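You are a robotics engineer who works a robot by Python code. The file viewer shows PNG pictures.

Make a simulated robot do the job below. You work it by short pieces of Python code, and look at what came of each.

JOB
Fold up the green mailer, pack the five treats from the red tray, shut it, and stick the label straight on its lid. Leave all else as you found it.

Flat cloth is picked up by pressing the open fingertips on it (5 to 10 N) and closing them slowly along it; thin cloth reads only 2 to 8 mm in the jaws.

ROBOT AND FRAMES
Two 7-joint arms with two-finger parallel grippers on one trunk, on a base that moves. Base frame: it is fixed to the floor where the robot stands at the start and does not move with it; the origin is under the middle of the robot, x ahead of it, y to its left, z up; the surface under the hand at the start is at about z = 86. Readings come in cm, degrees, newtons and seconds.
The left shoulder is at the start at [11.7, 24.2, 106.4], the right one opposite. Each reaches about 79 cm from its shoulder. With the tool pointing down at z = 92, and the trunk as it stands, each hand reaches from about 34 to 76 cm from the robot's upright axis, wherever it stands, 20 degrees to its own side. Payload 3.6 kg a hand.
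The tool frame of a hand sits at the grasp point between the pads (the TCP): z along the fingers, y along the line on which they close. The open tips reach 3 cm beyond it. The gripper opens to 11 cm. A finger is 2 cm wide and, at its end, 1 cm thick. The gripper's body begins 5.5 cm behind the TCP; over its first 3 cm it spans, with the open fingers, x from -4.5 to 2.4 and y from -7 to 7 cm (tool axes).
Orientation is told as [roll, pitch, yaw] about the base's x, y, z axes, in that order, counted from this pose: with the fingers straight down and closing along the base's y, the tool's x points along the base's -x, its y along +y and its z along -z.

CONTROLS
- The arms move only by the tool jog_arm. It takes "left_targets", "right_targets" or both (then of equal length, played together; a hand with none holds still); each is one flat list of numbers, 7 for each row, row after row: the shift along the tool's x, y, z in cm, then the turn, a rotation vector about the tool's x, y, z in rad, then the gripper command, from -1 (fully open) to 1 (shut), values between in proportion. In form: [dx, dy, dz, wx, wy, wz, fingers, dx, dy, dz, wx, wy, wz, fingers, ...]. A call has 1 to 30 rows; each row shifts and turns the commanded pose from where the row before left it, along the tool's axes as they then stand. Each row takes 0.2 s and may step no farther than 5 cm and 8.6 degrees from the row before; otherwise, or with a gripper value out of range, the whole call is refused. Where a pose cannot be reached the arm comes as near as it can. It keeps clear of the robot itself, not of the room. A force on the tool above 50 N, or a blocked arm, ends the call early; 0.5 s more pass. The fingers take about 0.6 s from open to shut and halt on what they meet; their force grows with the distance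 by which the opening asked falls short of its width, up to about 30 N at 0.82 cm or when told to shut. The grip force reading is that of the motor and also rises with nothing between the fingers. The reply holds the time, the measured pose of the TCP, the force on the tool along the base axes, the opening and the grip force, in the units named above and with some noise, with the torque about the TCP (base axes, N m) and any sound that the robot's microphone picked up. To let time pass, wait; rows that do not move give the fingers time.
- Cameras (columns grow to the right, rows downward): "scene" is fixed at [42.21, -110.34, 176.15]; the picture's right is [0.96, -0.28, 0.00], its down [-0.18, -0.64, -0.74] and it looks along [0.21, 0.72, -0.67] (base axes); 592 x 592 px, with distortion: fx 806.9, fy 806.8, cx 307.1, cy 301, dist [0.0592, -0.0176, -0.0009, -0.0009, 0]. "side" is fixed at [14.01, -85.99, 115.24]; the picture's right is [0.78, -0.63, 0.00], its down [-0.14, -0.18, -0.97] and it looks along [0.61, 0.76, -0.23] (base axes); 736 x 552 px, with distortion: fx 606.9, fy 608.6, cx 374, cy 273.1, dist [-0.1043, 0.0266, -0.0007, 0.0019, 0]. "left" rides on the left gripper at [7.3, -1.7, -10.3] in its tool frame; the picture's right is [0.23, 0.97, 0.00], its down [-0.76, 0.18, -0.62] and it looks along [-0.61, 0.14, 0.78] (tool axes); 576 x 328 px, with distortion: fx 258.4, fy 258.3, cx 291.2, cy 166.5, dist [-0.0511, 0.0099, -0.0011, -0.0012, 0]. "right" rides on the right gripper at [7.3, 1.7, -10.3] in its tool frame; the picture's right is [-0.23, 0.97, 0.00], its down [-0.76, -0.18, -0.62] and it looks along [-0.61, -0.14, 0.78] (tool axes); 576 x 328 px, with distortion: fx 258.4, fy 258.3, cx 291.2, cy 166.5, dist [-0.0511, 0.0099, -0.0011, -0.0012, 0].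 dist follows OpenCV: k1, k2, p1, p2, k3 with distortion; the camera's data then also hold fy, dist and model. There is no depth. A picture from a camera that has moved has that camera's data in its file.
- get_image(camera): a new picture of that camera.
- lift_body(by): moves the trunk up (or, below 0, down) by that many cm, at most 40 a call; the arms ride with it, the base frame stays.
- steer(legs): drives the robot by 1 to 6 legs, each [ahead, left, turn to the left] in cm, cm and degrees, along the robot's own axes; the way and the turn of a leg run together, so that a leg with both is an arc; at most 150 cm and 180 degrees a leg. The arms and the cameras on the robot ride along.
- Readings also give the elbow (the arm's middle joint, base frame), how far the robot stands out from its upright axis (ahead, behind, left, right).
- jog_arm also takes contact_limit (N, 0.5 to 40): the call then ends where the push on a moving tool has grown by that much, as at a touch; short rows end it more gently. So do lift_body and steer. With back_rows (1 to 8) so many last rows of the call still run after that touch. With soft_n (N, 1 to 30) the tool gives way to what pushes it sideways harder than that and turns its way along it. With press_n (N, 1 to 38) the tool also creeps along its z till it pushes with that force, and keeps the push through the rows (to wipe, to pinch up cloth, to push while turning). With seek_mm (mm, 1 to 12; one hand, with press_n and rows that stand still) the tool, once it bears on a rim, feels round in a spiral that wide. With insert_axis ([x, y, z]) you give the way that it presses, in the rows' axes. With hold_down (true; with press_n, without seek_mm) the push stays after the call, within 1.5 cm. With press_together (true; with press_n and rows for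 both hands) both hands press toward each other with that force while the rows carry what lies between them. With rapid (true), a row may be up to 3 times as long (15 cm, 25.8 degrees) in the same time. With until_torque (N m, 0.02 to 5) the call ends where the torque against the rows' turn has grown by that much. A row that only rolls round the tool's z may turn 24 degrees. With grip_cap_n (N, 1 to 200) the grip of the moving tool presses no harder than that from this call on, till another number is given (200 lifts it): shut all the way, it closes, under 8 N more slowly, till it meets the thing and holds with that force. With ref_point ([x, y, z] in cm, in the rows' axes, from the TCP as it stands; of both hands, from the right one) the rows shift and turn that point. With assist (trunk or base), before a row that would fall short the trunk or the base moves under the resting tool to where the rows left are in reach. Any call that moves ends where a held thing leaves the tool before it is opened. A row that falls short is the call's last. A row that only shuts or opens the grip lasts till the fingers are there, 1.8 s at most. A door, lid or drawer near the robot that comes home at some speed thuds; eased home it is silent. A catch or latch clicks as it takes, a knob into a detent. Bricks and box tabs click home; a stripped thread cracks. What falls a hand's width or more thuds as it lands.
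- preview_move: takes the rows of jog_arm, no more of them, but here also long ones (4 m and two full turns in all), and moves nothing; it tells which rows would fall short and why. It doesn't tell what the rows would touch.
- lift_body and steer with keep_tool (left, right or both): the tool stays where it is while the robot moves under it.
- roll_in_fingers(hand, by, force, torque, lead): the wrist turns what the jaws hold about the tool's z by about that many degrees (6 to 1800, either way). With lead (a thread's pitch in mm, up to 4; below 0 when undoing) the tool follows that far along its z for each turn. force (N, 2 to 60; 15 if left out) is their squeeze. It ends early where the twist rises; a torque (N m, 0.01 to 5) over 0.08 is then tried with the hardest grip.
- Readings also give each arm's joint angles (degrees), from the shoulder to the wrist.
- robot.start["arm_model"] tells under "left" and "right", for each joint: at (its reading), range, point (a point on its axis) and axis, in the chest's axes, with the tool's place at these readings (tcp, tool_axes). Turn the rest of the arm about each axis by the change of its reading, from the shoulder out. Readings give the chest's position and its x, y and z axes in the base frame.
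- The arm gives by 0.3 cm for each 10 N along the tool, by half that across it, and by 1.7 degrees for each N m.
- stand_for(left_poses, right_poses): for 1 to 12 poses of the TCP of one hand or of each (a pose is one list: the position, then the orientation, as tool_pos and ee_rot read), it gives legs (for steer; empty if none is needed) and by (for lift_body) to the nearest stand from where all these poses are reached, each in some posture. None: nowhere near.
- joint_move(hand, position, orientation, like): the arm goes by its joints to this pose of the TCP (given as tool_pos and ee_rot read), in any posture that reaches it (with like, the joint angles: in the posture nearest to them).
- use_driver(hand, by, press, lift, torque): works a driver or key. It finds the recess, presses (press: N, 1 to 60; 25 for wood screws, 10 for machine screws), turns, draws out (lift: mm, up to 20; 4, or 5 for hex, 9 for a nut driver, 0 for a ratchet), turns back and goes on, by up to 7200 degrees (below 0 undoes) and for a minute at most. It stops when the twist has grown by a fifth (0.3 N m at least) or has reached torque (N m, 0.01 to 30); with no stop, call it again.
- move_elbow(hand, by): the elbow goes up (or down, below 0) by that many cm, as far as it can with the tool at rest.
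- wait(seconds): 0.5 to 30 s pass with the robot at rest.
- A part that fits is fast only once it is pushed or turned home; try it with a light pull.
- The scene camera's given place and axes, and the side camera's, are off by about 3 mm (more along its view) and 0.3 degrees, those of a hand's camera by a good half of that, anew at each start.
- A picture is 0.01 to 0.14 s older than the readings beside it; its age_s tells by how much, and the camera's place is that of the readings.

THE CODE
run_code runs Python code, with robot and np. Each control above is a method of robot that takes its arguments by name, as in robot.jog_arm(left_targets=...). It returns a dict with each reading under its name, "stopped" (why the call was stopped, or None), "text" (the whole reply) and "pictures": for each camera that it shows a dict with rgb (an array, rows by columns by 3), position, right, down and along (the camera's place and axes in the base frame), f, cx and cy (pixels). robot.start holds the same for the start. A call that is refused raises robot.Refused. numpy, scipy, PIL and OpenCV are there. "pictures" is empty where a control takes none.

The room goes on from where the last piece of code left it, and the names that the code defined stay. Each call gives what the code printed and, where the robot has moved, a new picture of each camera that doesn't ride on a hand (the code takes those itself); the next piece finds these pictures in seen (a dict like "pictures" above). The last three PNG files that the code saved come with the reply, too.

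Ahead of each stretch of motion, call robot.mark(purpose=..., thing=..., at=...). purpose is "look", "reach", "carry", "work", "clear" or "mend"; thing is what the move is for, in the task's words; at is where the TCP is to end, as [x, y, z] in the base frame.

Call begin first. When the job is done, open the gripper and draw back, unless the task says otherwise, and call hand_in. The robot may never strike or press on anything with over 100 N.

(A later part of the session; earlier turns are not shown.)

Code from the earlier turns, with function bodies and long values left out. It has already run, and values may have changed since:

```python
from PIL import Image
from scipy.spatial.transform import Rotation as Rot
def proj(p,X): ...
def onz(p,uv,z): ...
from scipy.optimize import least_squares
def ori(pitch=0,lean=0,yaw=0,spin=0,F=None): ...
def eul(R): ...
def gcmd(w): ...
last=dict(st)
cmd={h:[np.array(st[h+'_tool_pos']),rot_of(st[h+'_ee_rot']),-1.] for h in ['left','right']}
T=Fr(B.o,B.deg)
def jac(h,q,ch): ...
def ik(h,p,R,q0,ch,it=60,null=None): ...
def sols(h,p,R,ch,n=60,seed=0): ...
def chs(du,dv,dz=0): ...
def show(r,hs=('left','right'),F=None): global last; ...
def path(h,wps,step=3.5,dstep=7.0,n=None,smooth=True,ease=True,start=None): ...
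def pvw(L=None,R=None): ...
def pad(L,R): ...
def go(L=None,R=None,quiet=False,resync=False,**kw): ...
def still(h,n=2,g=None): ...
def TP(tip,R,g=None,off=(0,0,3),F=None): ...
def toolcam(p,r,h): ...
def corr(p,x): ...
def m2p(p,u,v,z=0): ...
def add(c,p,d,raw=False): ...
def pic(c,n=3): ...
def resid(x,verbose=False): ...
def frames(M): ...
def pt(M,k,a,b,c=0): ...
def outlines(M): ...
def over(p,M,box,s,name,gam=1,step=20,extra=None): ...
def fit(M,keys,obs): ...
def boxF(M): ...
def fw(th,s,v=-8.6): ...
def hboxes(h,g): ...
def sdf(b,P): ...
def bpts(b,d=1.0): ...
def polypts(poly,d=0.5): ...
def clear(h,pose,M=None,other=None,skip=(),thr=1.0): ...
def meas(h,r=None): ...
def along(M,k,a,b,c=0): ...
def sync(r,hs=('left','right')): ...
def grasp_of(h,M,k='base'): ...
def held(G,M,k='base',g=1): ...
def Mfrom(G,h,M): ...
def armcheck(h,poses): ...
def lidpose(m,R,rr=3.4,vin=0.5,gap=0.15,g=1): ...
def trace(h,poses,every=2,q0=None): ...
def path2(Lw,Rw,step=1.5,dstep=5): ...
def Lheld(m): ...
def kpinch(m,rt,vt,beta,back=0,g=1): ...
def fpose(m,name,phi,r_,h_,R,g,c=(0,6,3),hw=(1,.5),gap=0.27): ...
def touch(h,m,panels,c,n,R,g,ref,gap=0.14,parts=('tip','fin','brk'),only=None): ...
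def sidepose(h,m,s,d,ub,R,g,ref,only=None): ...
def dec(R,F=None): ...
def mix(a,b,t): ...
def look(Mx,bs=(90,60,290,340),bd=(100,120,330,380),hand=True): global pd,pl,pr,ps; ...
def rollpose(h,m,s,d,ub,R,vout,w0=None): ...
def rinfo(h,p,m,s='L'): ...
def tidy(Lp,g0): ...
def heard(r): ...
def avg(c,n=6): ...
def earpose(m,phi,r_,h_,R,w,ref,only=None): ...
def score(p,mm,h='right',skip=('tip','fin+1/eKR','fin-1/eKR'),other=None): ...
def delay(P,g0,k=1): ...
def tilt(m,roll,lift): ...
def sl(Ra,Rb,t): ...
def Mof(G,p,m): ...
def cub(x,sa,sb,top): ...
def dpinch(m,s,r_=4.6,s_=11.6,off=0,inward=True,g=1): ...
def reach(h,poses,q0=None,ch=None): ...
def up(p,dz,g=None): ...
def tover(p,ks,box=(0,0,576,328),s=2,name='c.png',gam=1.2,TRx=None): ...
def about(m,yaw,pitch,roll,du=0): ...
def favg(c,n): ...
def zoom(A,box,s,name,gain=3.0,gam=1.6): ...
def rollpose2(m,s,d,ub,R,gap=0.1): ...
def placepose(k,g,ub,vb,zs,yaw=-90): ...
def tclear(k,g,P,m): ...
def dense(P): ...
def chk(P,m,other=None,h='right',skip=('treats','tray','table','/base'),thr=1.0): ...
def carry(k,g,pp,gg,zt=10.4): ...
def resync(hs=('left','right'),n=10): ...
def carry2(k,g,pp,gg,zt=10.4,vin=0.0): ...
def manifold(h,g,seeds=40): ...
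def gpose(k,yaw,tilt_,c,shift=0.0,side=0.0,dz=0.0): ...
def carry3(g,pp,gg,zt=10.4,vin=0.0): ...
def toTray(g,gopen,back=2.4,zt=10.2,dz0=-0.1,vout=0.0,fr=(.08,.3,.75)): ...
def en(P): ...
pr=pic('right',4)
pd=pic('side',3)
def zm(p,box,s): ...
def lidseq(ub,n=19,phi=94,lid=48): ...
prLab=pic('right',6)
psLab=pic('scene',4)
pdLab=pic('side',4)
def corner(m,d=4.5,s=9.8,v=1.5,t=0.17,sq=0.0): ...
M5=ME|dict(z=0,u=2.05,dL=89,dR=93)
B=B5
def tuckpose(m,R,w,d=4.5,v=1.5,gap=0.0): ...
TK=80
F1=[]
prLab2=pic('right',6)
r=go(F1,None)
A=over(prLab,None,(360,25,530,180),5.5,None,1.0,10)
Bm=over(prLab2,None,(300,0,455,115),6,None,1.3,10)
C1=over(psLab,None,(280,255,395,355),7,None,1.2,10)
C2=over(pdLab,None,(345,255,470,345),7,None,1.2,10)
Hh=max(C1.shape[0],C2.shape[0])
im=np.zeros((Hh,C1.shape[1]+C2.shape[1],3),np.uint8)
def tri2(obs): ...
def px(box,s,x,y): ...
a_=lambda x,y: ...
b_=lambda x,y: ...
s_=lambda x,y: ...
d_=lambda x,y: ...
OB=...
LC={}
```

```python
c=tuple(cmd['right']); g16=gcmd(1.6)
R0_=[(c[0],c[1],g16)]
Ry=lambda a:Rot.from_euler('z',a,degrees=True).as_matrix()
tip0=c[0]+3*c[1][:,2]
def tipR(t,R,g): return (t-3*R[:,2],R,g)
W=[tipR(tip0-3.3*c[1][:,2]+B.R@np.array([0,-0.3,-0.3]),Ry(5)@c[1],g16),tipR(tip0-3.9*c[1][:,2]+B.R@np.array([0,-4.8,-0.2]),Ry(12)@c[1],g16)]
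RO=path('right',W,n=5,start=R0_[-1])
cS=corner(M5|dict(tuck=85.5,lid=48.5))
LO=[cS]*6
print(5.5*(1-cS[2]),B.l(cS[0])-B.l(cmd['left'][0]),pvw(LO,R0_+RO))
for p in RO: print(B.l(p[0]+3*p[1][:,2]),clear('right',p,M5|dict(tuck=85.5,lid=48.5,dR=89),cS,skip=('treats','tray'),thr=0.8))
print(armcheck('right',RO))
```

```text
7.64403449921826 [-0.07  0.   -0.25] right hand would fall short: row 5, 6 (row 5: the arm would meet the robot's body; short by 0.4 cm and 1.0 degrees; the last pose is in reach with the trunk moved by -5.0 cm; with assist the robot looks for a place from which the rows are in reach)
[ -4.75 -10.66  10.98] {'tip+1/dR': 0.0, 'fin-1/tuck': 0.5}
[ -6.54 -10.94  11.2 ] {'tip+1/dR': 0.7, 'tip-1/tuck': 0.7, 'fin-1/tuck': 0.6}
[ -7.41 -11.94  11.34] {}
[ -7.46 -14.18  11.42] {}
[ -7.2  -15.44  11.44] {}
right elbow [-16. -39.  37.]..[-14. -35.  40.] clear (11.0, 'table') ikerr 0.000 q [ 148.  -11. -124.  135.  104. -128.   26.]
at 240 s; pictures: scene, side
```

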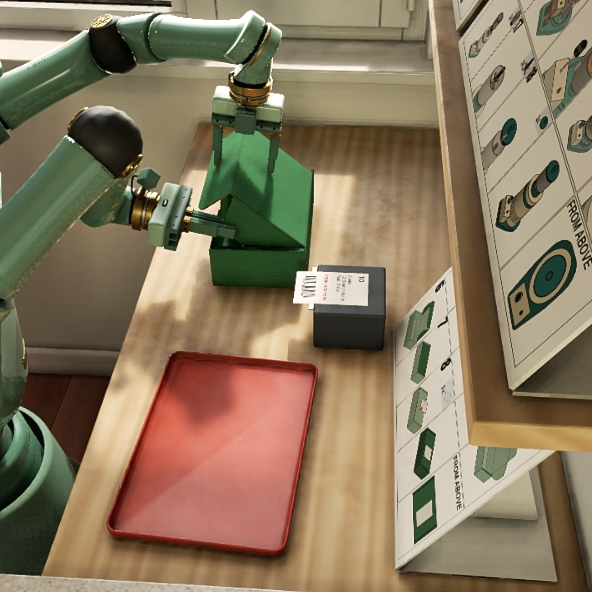

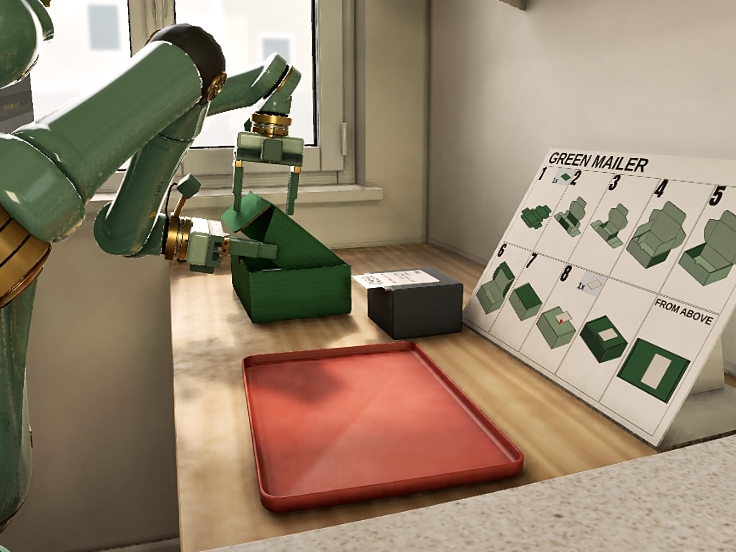

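```python
def labR(psi,pit):
    z=np.array([np.cos(np.radians(psi))*np.cos(np.radians(pit)),np.sin(np.radians(psi))*np.cos(np.radians(pit)),-np.sin(np.radians(pit))])
    x=np.array([-np.sin(np.radians(psi)),np.cos(np.radians(psi)),0]); return T.R@np.c_[x,np.cross(z,x),z]
for y1,y2,du in ((0,0,0),(-3,-6,0),(0,0,1.2),(-2,-5,1.2)):
    W=[tipR(tip0-3.2*c[1][:,2]+B.R@np.array([0,-0.3,-0.3]),Ry(y1)@c[1],g16),tipR(tip0-3.4*c[1][:,2]+B.R@np.array([0,-2.6,-0.3]),Ry((y1+y2)/2)@c[1],g16),tipR(tip0-3.4*c[1][:,2]+B.R@np.array([du,-5.0,-0.2]),Ry(y2)@c[1],g16)]
    RO=path('right',W,n=6,start=R0_[-1])
    print(y1,y2,du,pvw(None,R0_+RO)[:200],chk(RO[1:],M5|dict(tuck=85.5,lid=48.5,dR=89),cS,skip=('treats','tray'),thr=0.8))
for psi,pit in ((0,8),(10,8),(22,8),(35,8)):
    Rg=labR(psi,pit); g=tipR(T.w([10.9,-28.3,7.3]),Rg,g16)
    W=[tipR(T.w([-1.5,-29,12.5]),sl(RO[-1][1],Rg,.35),g16),tipR(T.w([3.5,-30,10]),sl(RO[-1][1],Rg,.85),g16),(g[0]-3.5*Rg[:,2],Rg,g16),g]
    P=path('right',W,start=RO[-1]); print(psi,len(P),pvw(None,R0_+RO+P)[:260]); print('   ',armcheck('right',RO+P),chk(P,M5|dict(tuck=90,lid=90,dR=89),None,skip=('treats','label','disp'),thr=1.5))
```

```text
0 0 0 every row is in reach {'tip+1/dR': 0.3, 'fin-1/tuck': 0.6, 'tip-1/tuck': 0.7, 'tip-1/dR': 0.8}
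-3 -6 0 every row is in reach {'tip+1/dR': 0.2, 'fin-1/tuck': 0.5, 'tip-1/tuck': 0.7, 'tip-1/dR': 0.6}
0 0 1.2 every row is in reach {'tip+1/dR': 0.3, 'fin-1/tuck': 0.6, 'tip-1/tuck': 0.7, 'tip-1/dR': 0.7}
-2 -5 1.2 every row is in reach {'tip+1/dR': 0.3, 'fin-1/tuck': 0.5, 'tip-1/tuck': 0.7, 'tip-1/dR': 0.6}
0 17 every row is in reach
    right elbow [-17. -51.  25.]..[ -2. -34.  40.] clear (4.3, 'table') ikerr 0.000 q [ 118.   19. -124.  118.   71. -138.  -91.] {'cam/F': 1.1, 'cam/lid': 0.3, 'cam/dR': 0.4, 'cam/tuck': 0.9, 'cam/WR': 0.3, 'cam/SR': 0.2, 'cam/IR': 0.3, 'cam/eFR': 1.1}
10 18 every row is in reach
    right elbow [-17. -51.  31.]..[ -4. -34.  40.] clear (4.3, 'table') ikerr 0.000 q [ 129.   17. -138.  124.   57. -119.  -92.] {'cam/WR': 0.3, 'cam/SR': 0.3, 'cam/F': 1.2, 'cam/eFR': 1.0, 'cam/IR': 0.9, 'cam/lid': 1.2, 'cam/dR': 1.1}
22 18 every row is in reach
    right elbow [-17. -54.  33.]..[ -5. -34.  40.] clear (4.3, 'table') ikerr 0.000 q [ 135.   20. -147.  128.   37. -103.  -96.] {'body/tray': 0.9}
35 19 right hand would fall short: row 16, 17, 19 (row 16: joint 4 at its end (1 is at the shoulder); short by 0.3 cm and 3.0 degrees; another posture of the arm reaches the last pose; with assist the robot looks for a place from which the rows are in reach)
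    right elbow [-17. -63.  30.]..[ -4. -34.  40.] clear (4.3, 'table') ikerr 0.038 q [ 133.   34. -146.  129.   10.  -84. -111.] {'body/tray': 0.0}
at 240 s; pictures: scene, side
```

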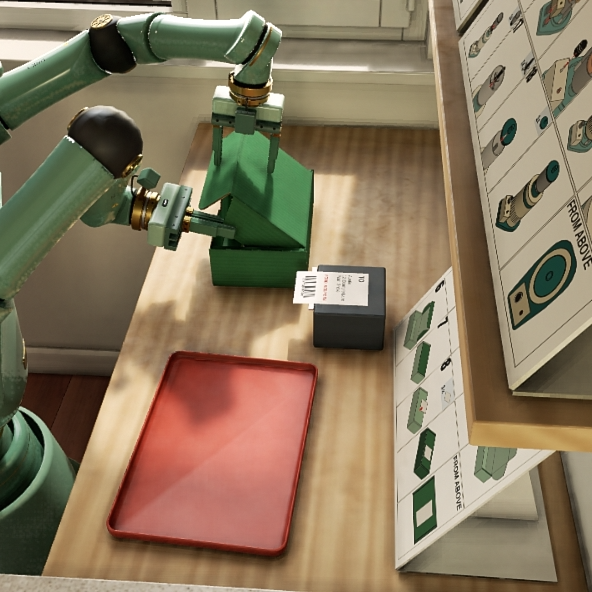

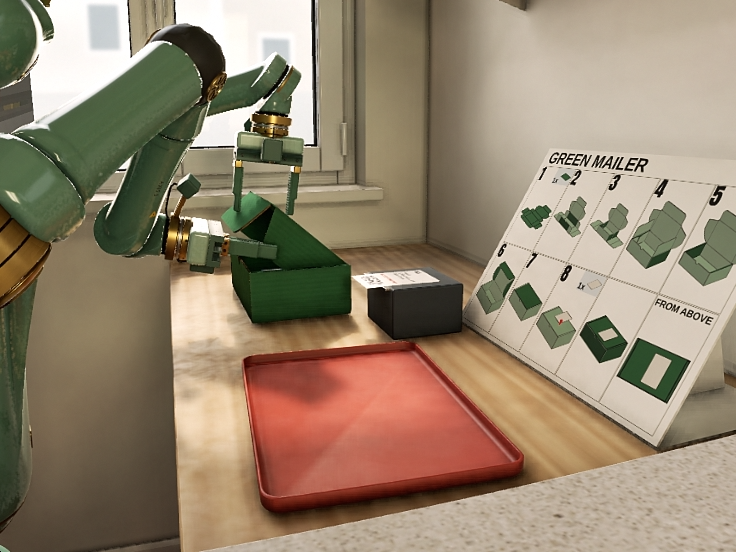

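```python
g20=gcmd(2.0)
R0_=[(c[0]+B.R@np.array([0,-0.2,-0.15]),c[1],g20)]
W=[tipR(tip0-3.3*c[1][:,2]+B.R@np.array([0,-0.5,-0.45]),c[1],g20),tipR(tip0-3.5*c[1][:,2]+B.R@np.array([0,-2.8,-0.45]),c[1],g20),tipR(tip0-3.5*c[1][:,2]+B.R@np.array([0.6,-5.2,-0.2]),c[1],g20)]
RO=path('right',W,n=6,start=R0_[-1]); RO=[R0_[0]]+RO
LO=[cS]*8
pv=pvw(LO,R0_+RO); print(pv); assert pv.startswith('every')
robot.mark(purpose='clear',thing='green mailer (right dust flap)',at=[float(x) for x in RO[-1][0]])
r=go(LO,R0_+RO)
look(M5|dict(tuck=85.5,lid=48.5,dR=89),bs=(140,60,340,330),bd=(170,110,400,370))
```

```text
every row is in reach
t 241.7 stopped: None
  left tcp [-2.98  1.37 17.77] tip [-3.19  1.38 14.78] err [-0.   -0.13 -0.12] 0.3deg F [-2.04  1.49  1.9 ] M [-0.02  0.11 -0.07] open 7.67 1.2 elb [-24.   7.  30.] q [ 124.   16.  -89.   69.  156. -134.   -6.]
  right tcp [ -9.11 -15.66  12.15] tip [ -6.18 -15.78  11.52] err [0.02 0.08 0.17] 0.2deg F [-0.65  0.61  0.  ] M [0. 0. 0.] open 1.99 0.1 elb [-16. -37.  39.] q [ 148.  -14. -123.  126.  117. -131.   28.]
  | left joints allow a turn about the tool's z of: [190.0, -200.0]
  | right joints allow a turn about the tool's z of: [150.0, -220.0]
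  | stops so far: 2, the hardest at 53 N
at 242 s; pictures: scene, side, a.png, c.png
```

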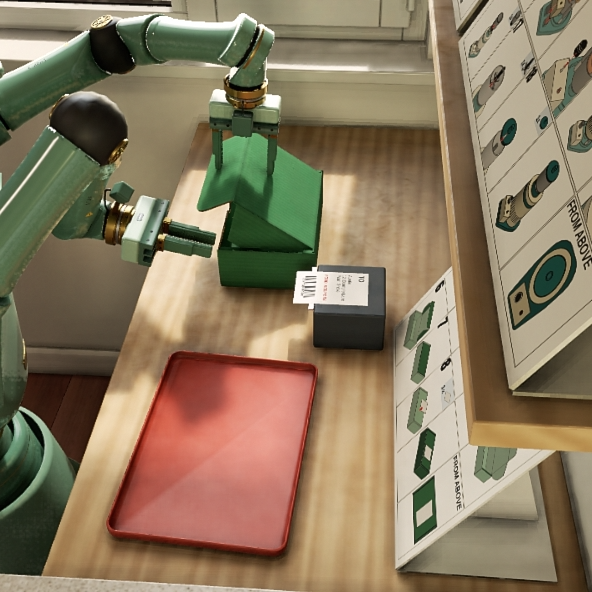

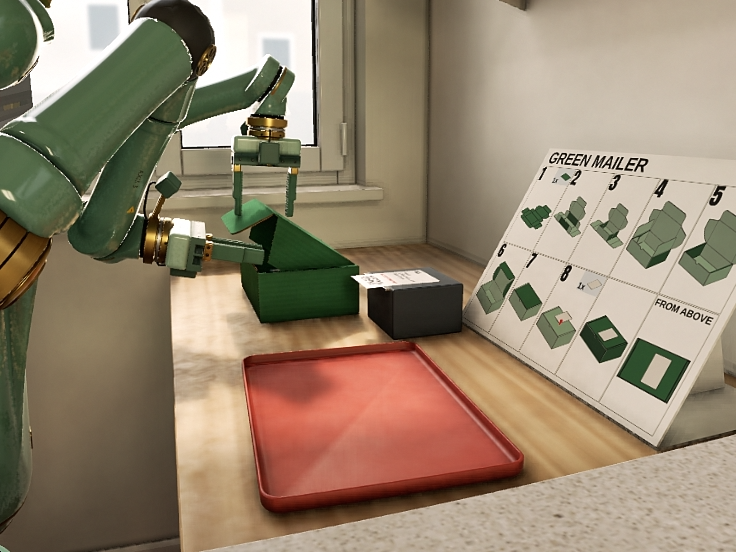

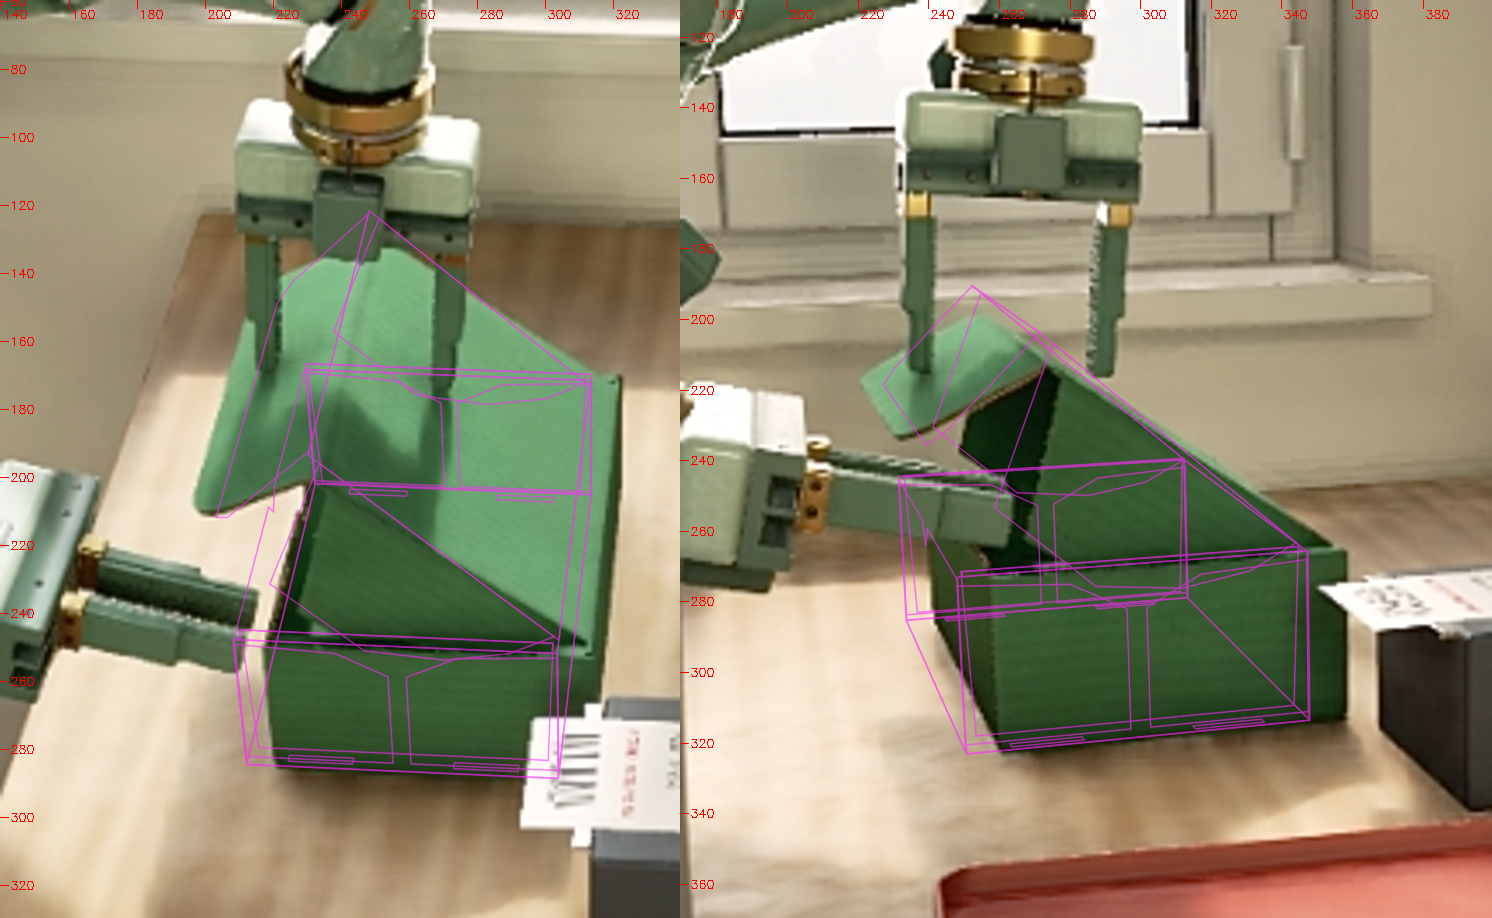

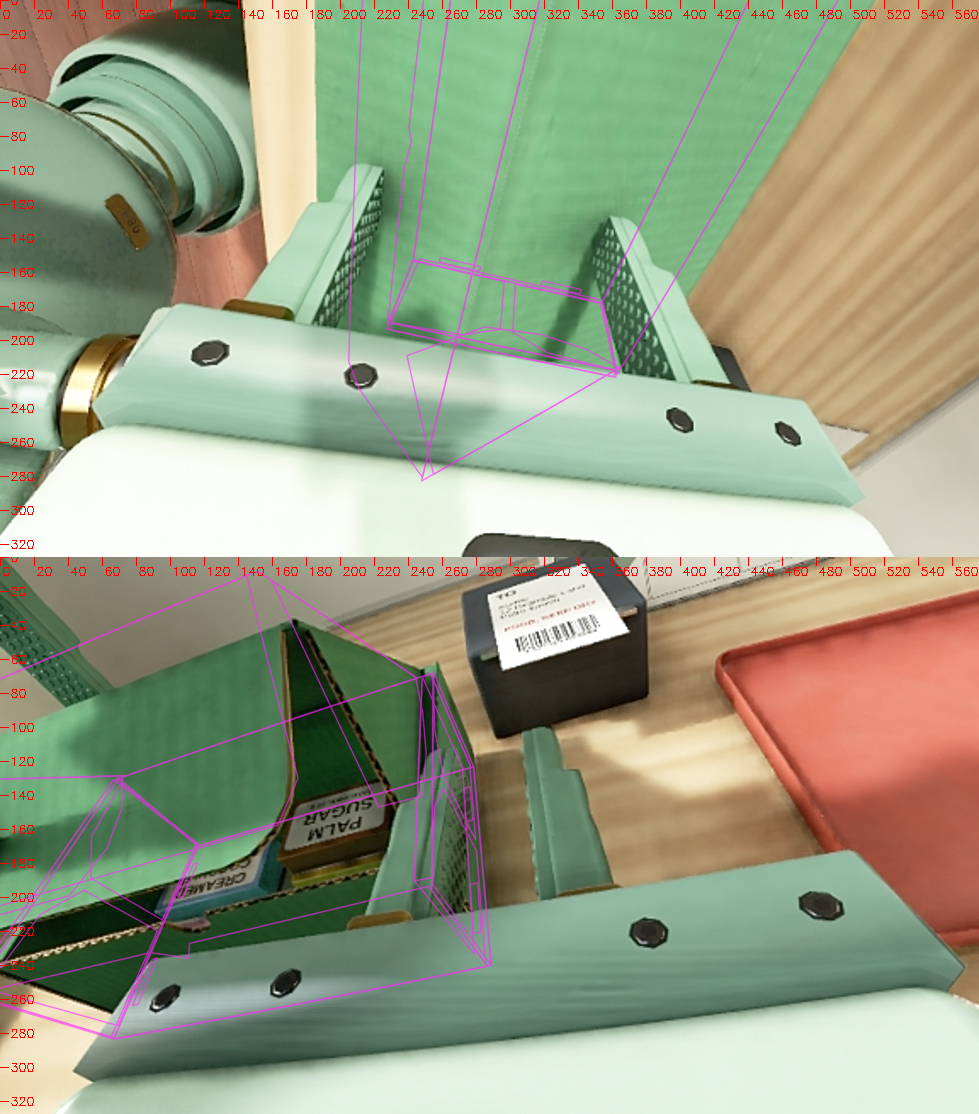

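```python
M6=M5|dict(u=3.7,lid=54,tuck=62,dR=89)
look(M6,bs=(150,90,350,310),bd=(190,150,390,350))
```

```text
at 242 s; pictures: a.png, c.png
```

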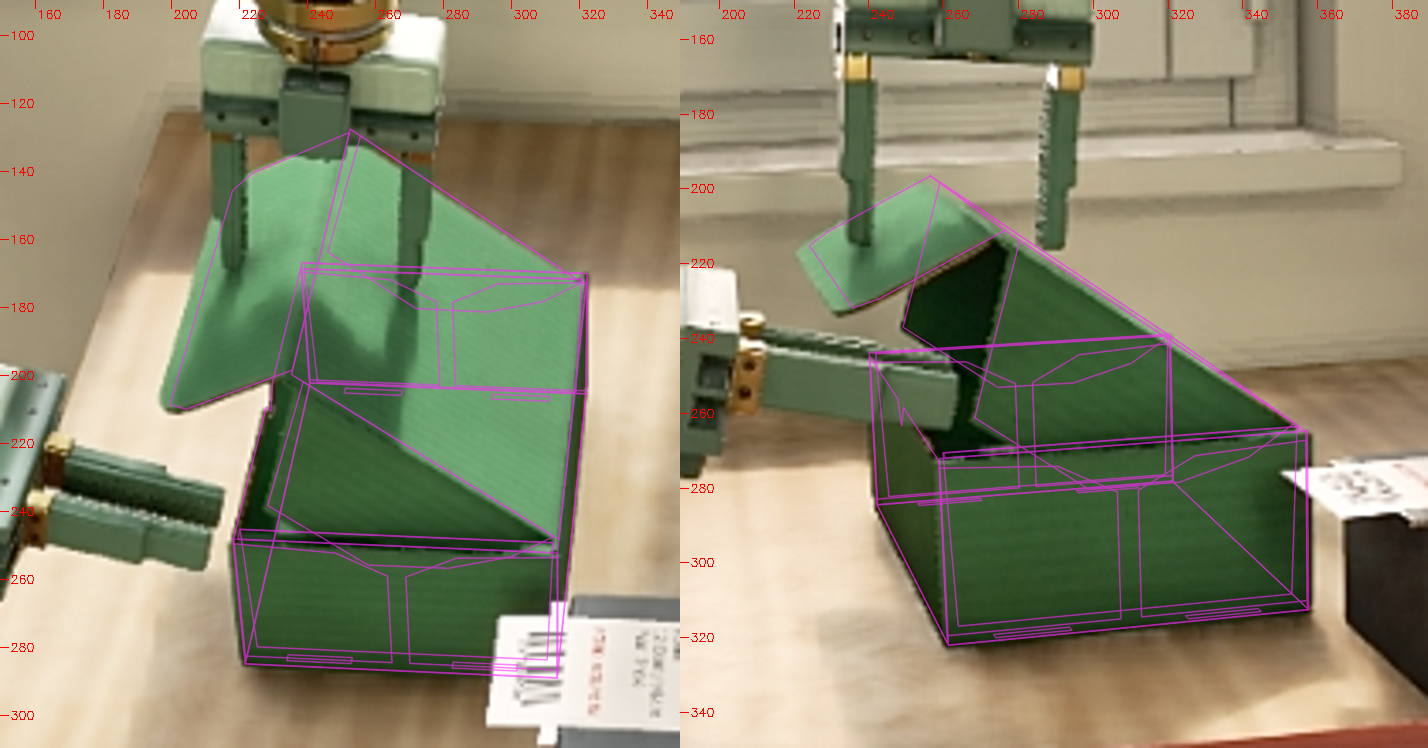

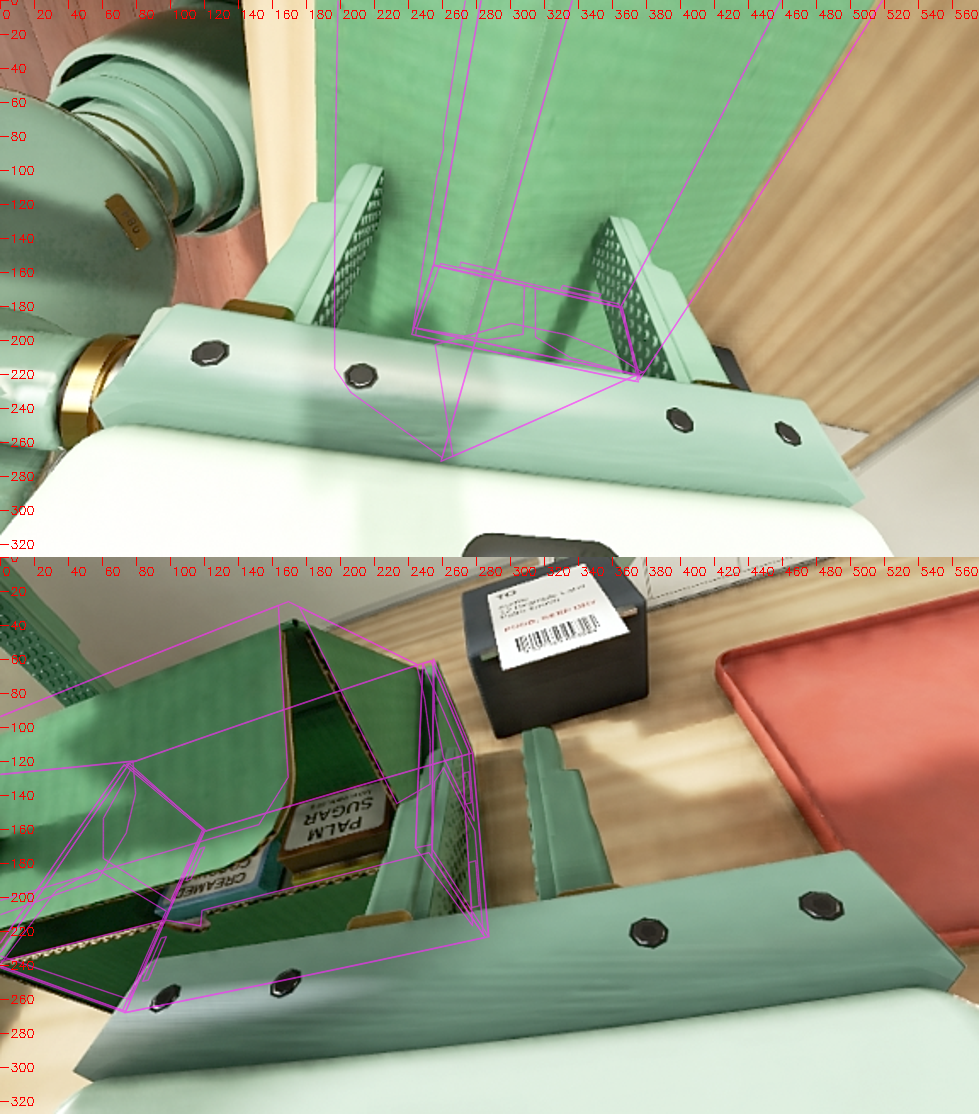

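```python
Image.fromarray(over(pr,None,(0,20,300,280),4,None,1.6,10)).save('b.png')
Image.fromarray(over(pd,None,(210,185,370,335),7,None,1.5,10)).save('a.png')
```

```text
at 242 s; pictures: b.png, a.png
```

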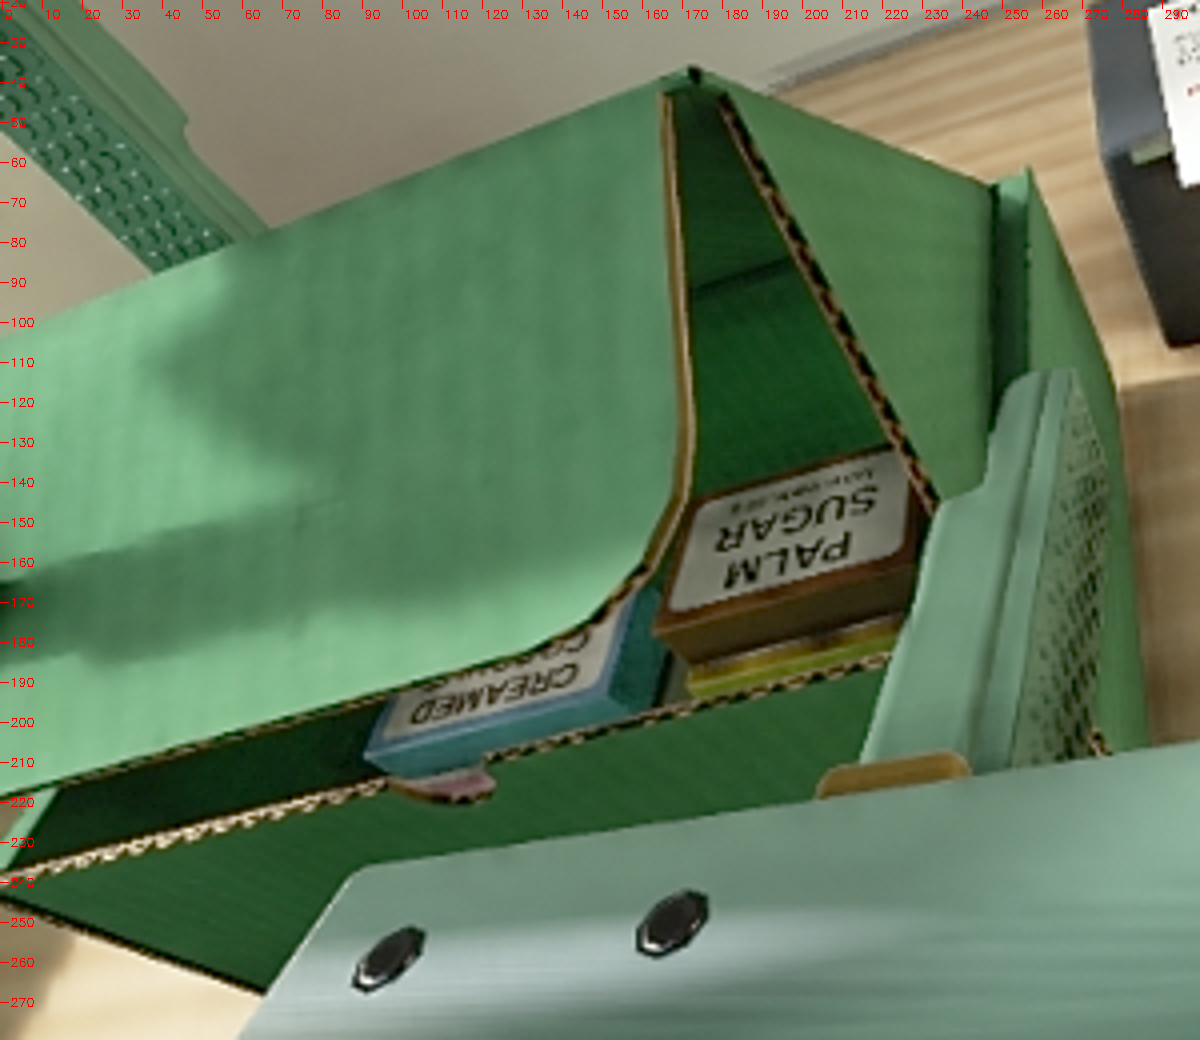

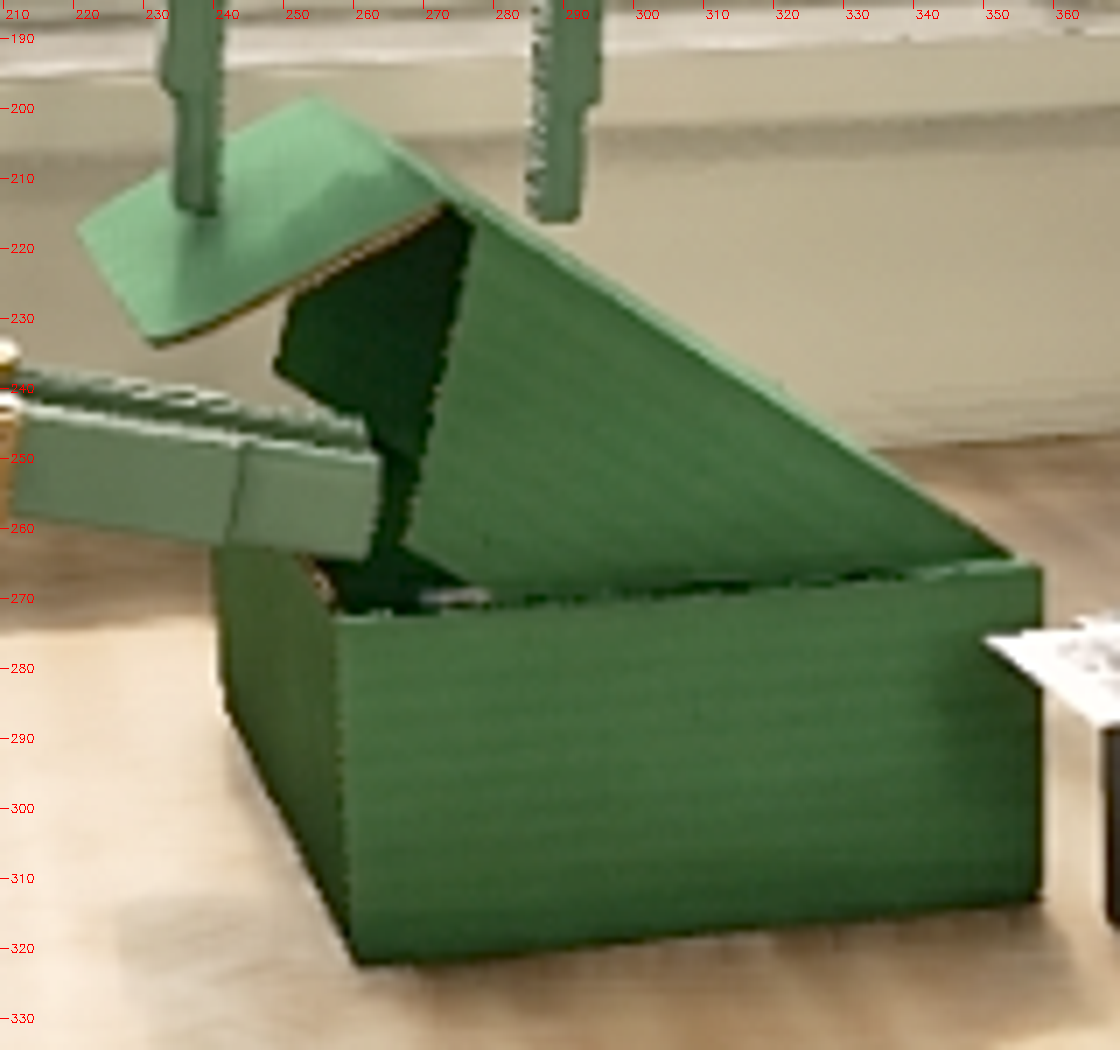

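```python
r_=lambda x,y:np.array(px((0,20),4,x,y)); d_=lambda x,y:np.array(px((210,185),7,x,y))
obs=[(pr,'tuck',0.15,-10.8,r_(667,93)),(pr,'F',6.75,0,r_(450,800)),(pr,'F',7.8,-1.05,r_(385,785)),(pr,'F',7.8,1.05,r_(488,760)),(pr,'dR',7.1,12.2,r_(935,505)),(pr,'dR',0.2,14.65,r_(724,93)),
(pd,'base',-7.95,-12.35,d_(358,966)),(pd,'base',7.95,-12.35,d_(1043,900)),(pd,'base',-7.95,12.3,d_(226,710)),(pd,'tuck',0.1,10.8,d_(312,100)),(pd,'tuck',0.1,-10.8,d_(445,205)),(pd,'tuck',6.9,9.7,d_(78,228)),(pd,'tuck',6.9,-9.7,d_(153,343)),(pd,'dR',7.1,12.2,d_(402,543))]
M6=fit(M6,['u','v','yaw','lid','tuck'],obs); B6=boxF(M6); B=B6
print('wall top back outer',B.l(tri2([(pr,r_(1030,170),1),(pd,d_(1043,567),1)])[0] @T.R.T+T.w([0,0,0])) )
print([B.l(onz(pr,r_(*q),86+8.15)) for q in ((1030,172),(1030,370),(998,190),(992,400))])
show(last)
```

```text
{'u': 3.5, 'v': -7.99, 'yaw': 0.24, 'lid': 55.89, 'tuck': 58.54} res [-0.1 -1.6  4.7 -1.2 -0.5 -0.9 -4.1 -0.3  2.4  4.7 -0.6  0.  -1.  -0.2 -1.2 -0.6 -1.5 -1.5 -1.   0.2 -0.1  0.3  0.  -0.5  0.9  0.1  0.2  2. ]
wall top back outer [  8.09 -12.44   7.71]
[array([  7.08, -12.61,   8.05]), array([ -1.35, -12.54,   8.05]), array([  6.68, -11.71,   8.05]), array([ -1.98, -11.7 ,   8.05])]
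t 241.7 stopped: None
  left tcp [-4.43  1.38 17.77] tip [-4.64  1.39 14.78] err [-0.   -0.13 -0.12] 0.3deg F [-2.03  1.5   1.9 ] M [-0.02  0.11 -0.07] open 7.67 1.2 elb [-24.   7.  30.] q [ 124.   16.  -89.   69.  156. -134.   -6.]
  right tcp [-10.63 -15.63  12.15] tip [ -7.7  -15.76  11.52] err [0.02 0.08 0.17] 0.2deg F [-0.65  0.62  0.  ] M [0. 0. 0.] open 1.99 0.1 elb [-16. -37.  39.] q [ 148.  -14. -123.  126.  117. -131.   28.]
  | left joints allow a turn about the tool's z of: [190.0, -200.0]
  | right joints allow a turn about the tool's z of: [150.0, -220.0]
  | stops so far: 2, the hardest at 53 N
at 242 s; pictures: none, as the robot has not moved
```

```python
Rz=lambda a:Rot.from_euler('z',a,degrees=True).as_matrix()
def pressR(psi,pit,rl,ub,vb,zb):
    R=labR(psi,pit)@Rz(-rl); return (B.w([ub,vb,zb])-R@np.array([1,-1.0,3]),R,1)
c=tuple(cmd['right'])
for psi,pit,rl,ub in ((25,16,10,0),(20,16,10,0),(25,20,10,-0.5),(18,20,10,0)):
    pe=pressR(psi,pit,rl,ub,-12.5,9.0); te=B.l(pe[0]+3*pe[1][:,2])
    W=[TP([-4.0,-16.2,12.0],sl(c[1],pe[1],.45),gcmd(1.0)),TP([-1.0,-15.0,11.0],sl(c[1],pe[1],.85),1),pe]
    P=path('right',W,dstep=7.6)
    pf=pressR(psi,pit,rl,ub,-11.95,7.4)
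    print(psi,pit,len(P),te,pvw(None,P+[pf])[:230]); print('   ',armcheck('right',P),chk(P,M6,meas('left'),skip=('treats',),thr=1.3))
    print('   ',[clear('right',pressR(psi,pit,rl,ub,-11.95,7.9),M6|dict(tuck=t_,lid=l_),None,skip=('treats','tip'),thr=1.2) for t_,l_ in ((44,52),(75,54),(105,70))])
```

```text
25 16 17 [  0.63 -13.1   10.11] every row is in reach
    right elbow [-15. -50.  32.]..[ -5. -37.  39.] clear (9.3, 'table') ikerr 0.000 q [ 137.   14. -129.  130.   57. -102. -116.] {'tip+1/dR': 0.7, 'tip-1/WR': 1.0, 'tip-1/SR': 0.9, 'tip-1/dR': 1.0}
    [{'fin+1/dR': 0.9, 'fin-1/WR': 0.7, 'fin-1/SR': 0.8}, {'fin+1/dR': 0.9, 'fin-1/WR': 0.7, 'fin-1/SR': 0.8}, {'fin+1/lid': 1.2, 'fin+1/dR': 1.0, 'fin-1/WR': 0.7, 'fin-1/SR': 0.8}]
20 16 17 [  0.57 -13.16  10.11] every row is in reach
    right elbow [-15. -50.  31.]..[ -4. -37.  39.] clear (9.7, 'table') ikerr 0.000 q [ 131.   15. -122.  128.   64. -113. -116.] {'tip+1/dR': 0.7, 'tip-1/WR': 1.0, 'tip-1/SR': 0.9, 'tip-1/dR': 1.0}
    [{'fin-1/eFR': 1.1, 'fin-1/dR': 1.2, 'fin+1/dR': 0.8, 'body/tuck': 0.7, 'fin-1/WR': 0.5, 'fin-1/SR': 0.6}, {'fin-1/eFR': 1.1, 'fin-1/dR': 1.2, 'fin+1/dR': 0.8, 'fin-1/WR': 0.5, 'fin-1/SR': 0.6}, {'fin-1/eFR': 1.1, 'fin+1/lid': 1.0, 'fin+1/dR': 0.9, 'fin-1/WR': 0.5, 'fin-1/SR': 0.6}]
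25 20 18 [  0.2  -13.07  10.09] every row is in reach
    right elbow [-15. -52.  32.]..[ -5. -37.  39.] clear (10.1, 'table') ikerr 0.000 q [ 136.   16. -125.  130.   60.  -99. -123.] {'tip+1/dR': 0.6, 'tip-1/WR': 1.0, 'tip-1/SR': 0.9, 'tip-1/dR': 0.9}
    [{'fin+1/dR': 0.8, 'body/tuck': 1.1, 'fin-1/WR': 0.8, 'fin-1/SR': 0.8}, {'fin+1/dR': 0.8, 'fin-1/WR': 0.8, 'fin-1/SR': 0.8}, {'fin+1/lid': 1.1, 'fin+1/dR': 0.9, 'fin-1/WR': 0.8, 'fin-1/SR': 0.8}]
18 20 17 [  0.62 -13.15  10.09] every row is in reach
    right elbow [-15. -51.  30.]..[ -4. -37.  39.] clear (10.7, 'table') ikerr 0.000 q [ 127.   17. -116.  126.   69. -115. -121.] {'tip+1/dR': 0.7, 'tip-1/WR': 1.0, 'tip-1/SR': 0.9, 'tip-1/dR': 1.0, 'fin+1/dR': 1.2, 'cam/tuck': 1.1}
    [{'fin-1/eFR': 1.2, 'fin-1/dR': 1.1, 'fin+1/dR': 0.7, 'body/tuck': 0.4, 'cam/tuck': 0.8, 'fin-1/WR': 0.5, 'fin-1/SR': 0.6}, {'fin-1/eFR': 1.2, 'fin-1/dR': 1.1, 'fin+1/dR': 0.7, 'body/tuck': 0.8, 'fin-1/WR': 0.5, 'fin-1/SR': 0.6}, {'fin-1/eFR': 1.2, 'fin+1/lid': 0.8, 'fin-1/dR': 1.1, 'fin+1/dR': 0.7, 'fin-1/WR': 0.5, 'fin-1/SR': 0.6}]
at 242 s; pictures: scene, side
```

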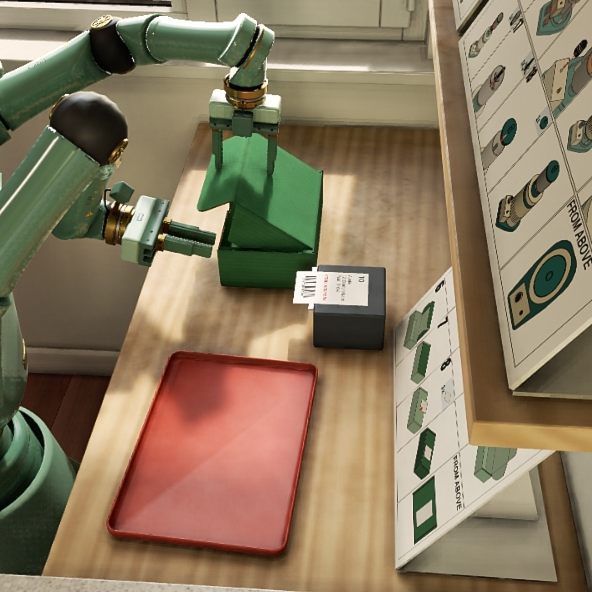

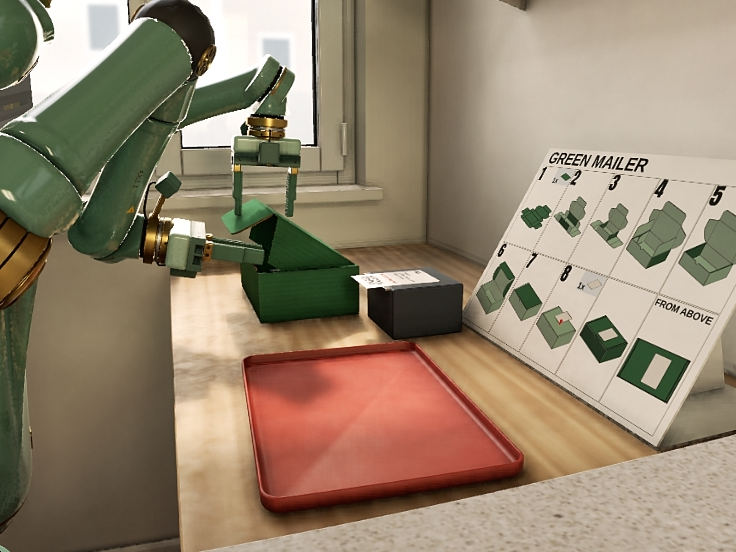

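```python
PS=(26,15,10,0.3)
pe=pressR(*PS,-12.3,8.9)
W=[TP([-4.0,-16.2,12.0],sl(c[1],pe[1],.45),gcmd(1.0)),TP([-1.0,-15.0,11.0],sl(c[1],pe[1],.85),1),pe]
P=path('right',W,dstep=7.6); P=[(p[0],p[1],c[2] if i<8 else 1) for i,p in enumerate(P)]
wL=5.5*(1-cmd['left'][2]); gL=cmd['left'][2]
def frontpose(u,z,pitch,v=-4.3,w=None):
    w=w or wL; R=ori(pitch,0,0,-90); return (B.w([u,v,z])-R@np.array([0,-w/2,3]),R,gcmd(w))
cl_=tuple(cmd['left']); print('front pad now',B.l(cl_[0]+cl_[1]@np.array([0,-wL/2,3])))
H=path('left',[frontpose(-8.6,16.5,-2,v=0.3),frontpose(-8.65,16.9,0)],n=6)
LH=still('left',len(P)-6)+H
pv=pvw(LH,P); print(pv,chk(P,M6|dict(lid=52,tuck=48),H[-1],skip=('treats','tip'),thr=1.3)); assert pv.startswith('every')
robot.mark(purpose='reach',thing='green mailer (steady its right wall)',at=[float(x) for x in pe[0]])
r=go(LH,P)
M7=M6|dict(lid=52,tuck=49)
look(M7,bs=(150,90,350,310),bd=(190,150,390,350))
```

```text
front pad now [-8.45  1.52 15.17]
every row is in reach {}
t 245.7 stopped: None
  left tcp [-4.76 -4.4  19.74] tip [-4.76 -4.38 16.74] err [ 0.07 -0.1  -0.16] 0.5deg F [-1.17  1.17  1.  ] M [ 0.01  0.13 -0.01] open 7.69 0.8 elb [-24.   4.  32.] q [ 127.   12.  -87.   72.  154. -129.   -1.]
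  right tcp [ -1.68 -14.27  10.78] tip [  0.94 -13.02  10.01] err [ 0.01 -0.11 -0.02] 0.3deg F [ 0.27 -0.75  0.6 ] M [ 0.05  0.01 -0.06] open 0.0 23.6 elb [ -6. -50.  34.] q [ 136.   14. -129.  130.   54. -103. -117.]
  | left joints allow a turn about the tool's z of: [200.0, -190.0]
  | right joints allow a turn about the tool's z of: [360.0, -70.0]
  | stops so far: 2, the hardest at 53 N
at 246 s; pictures: scene, side, a.png, c.png
```

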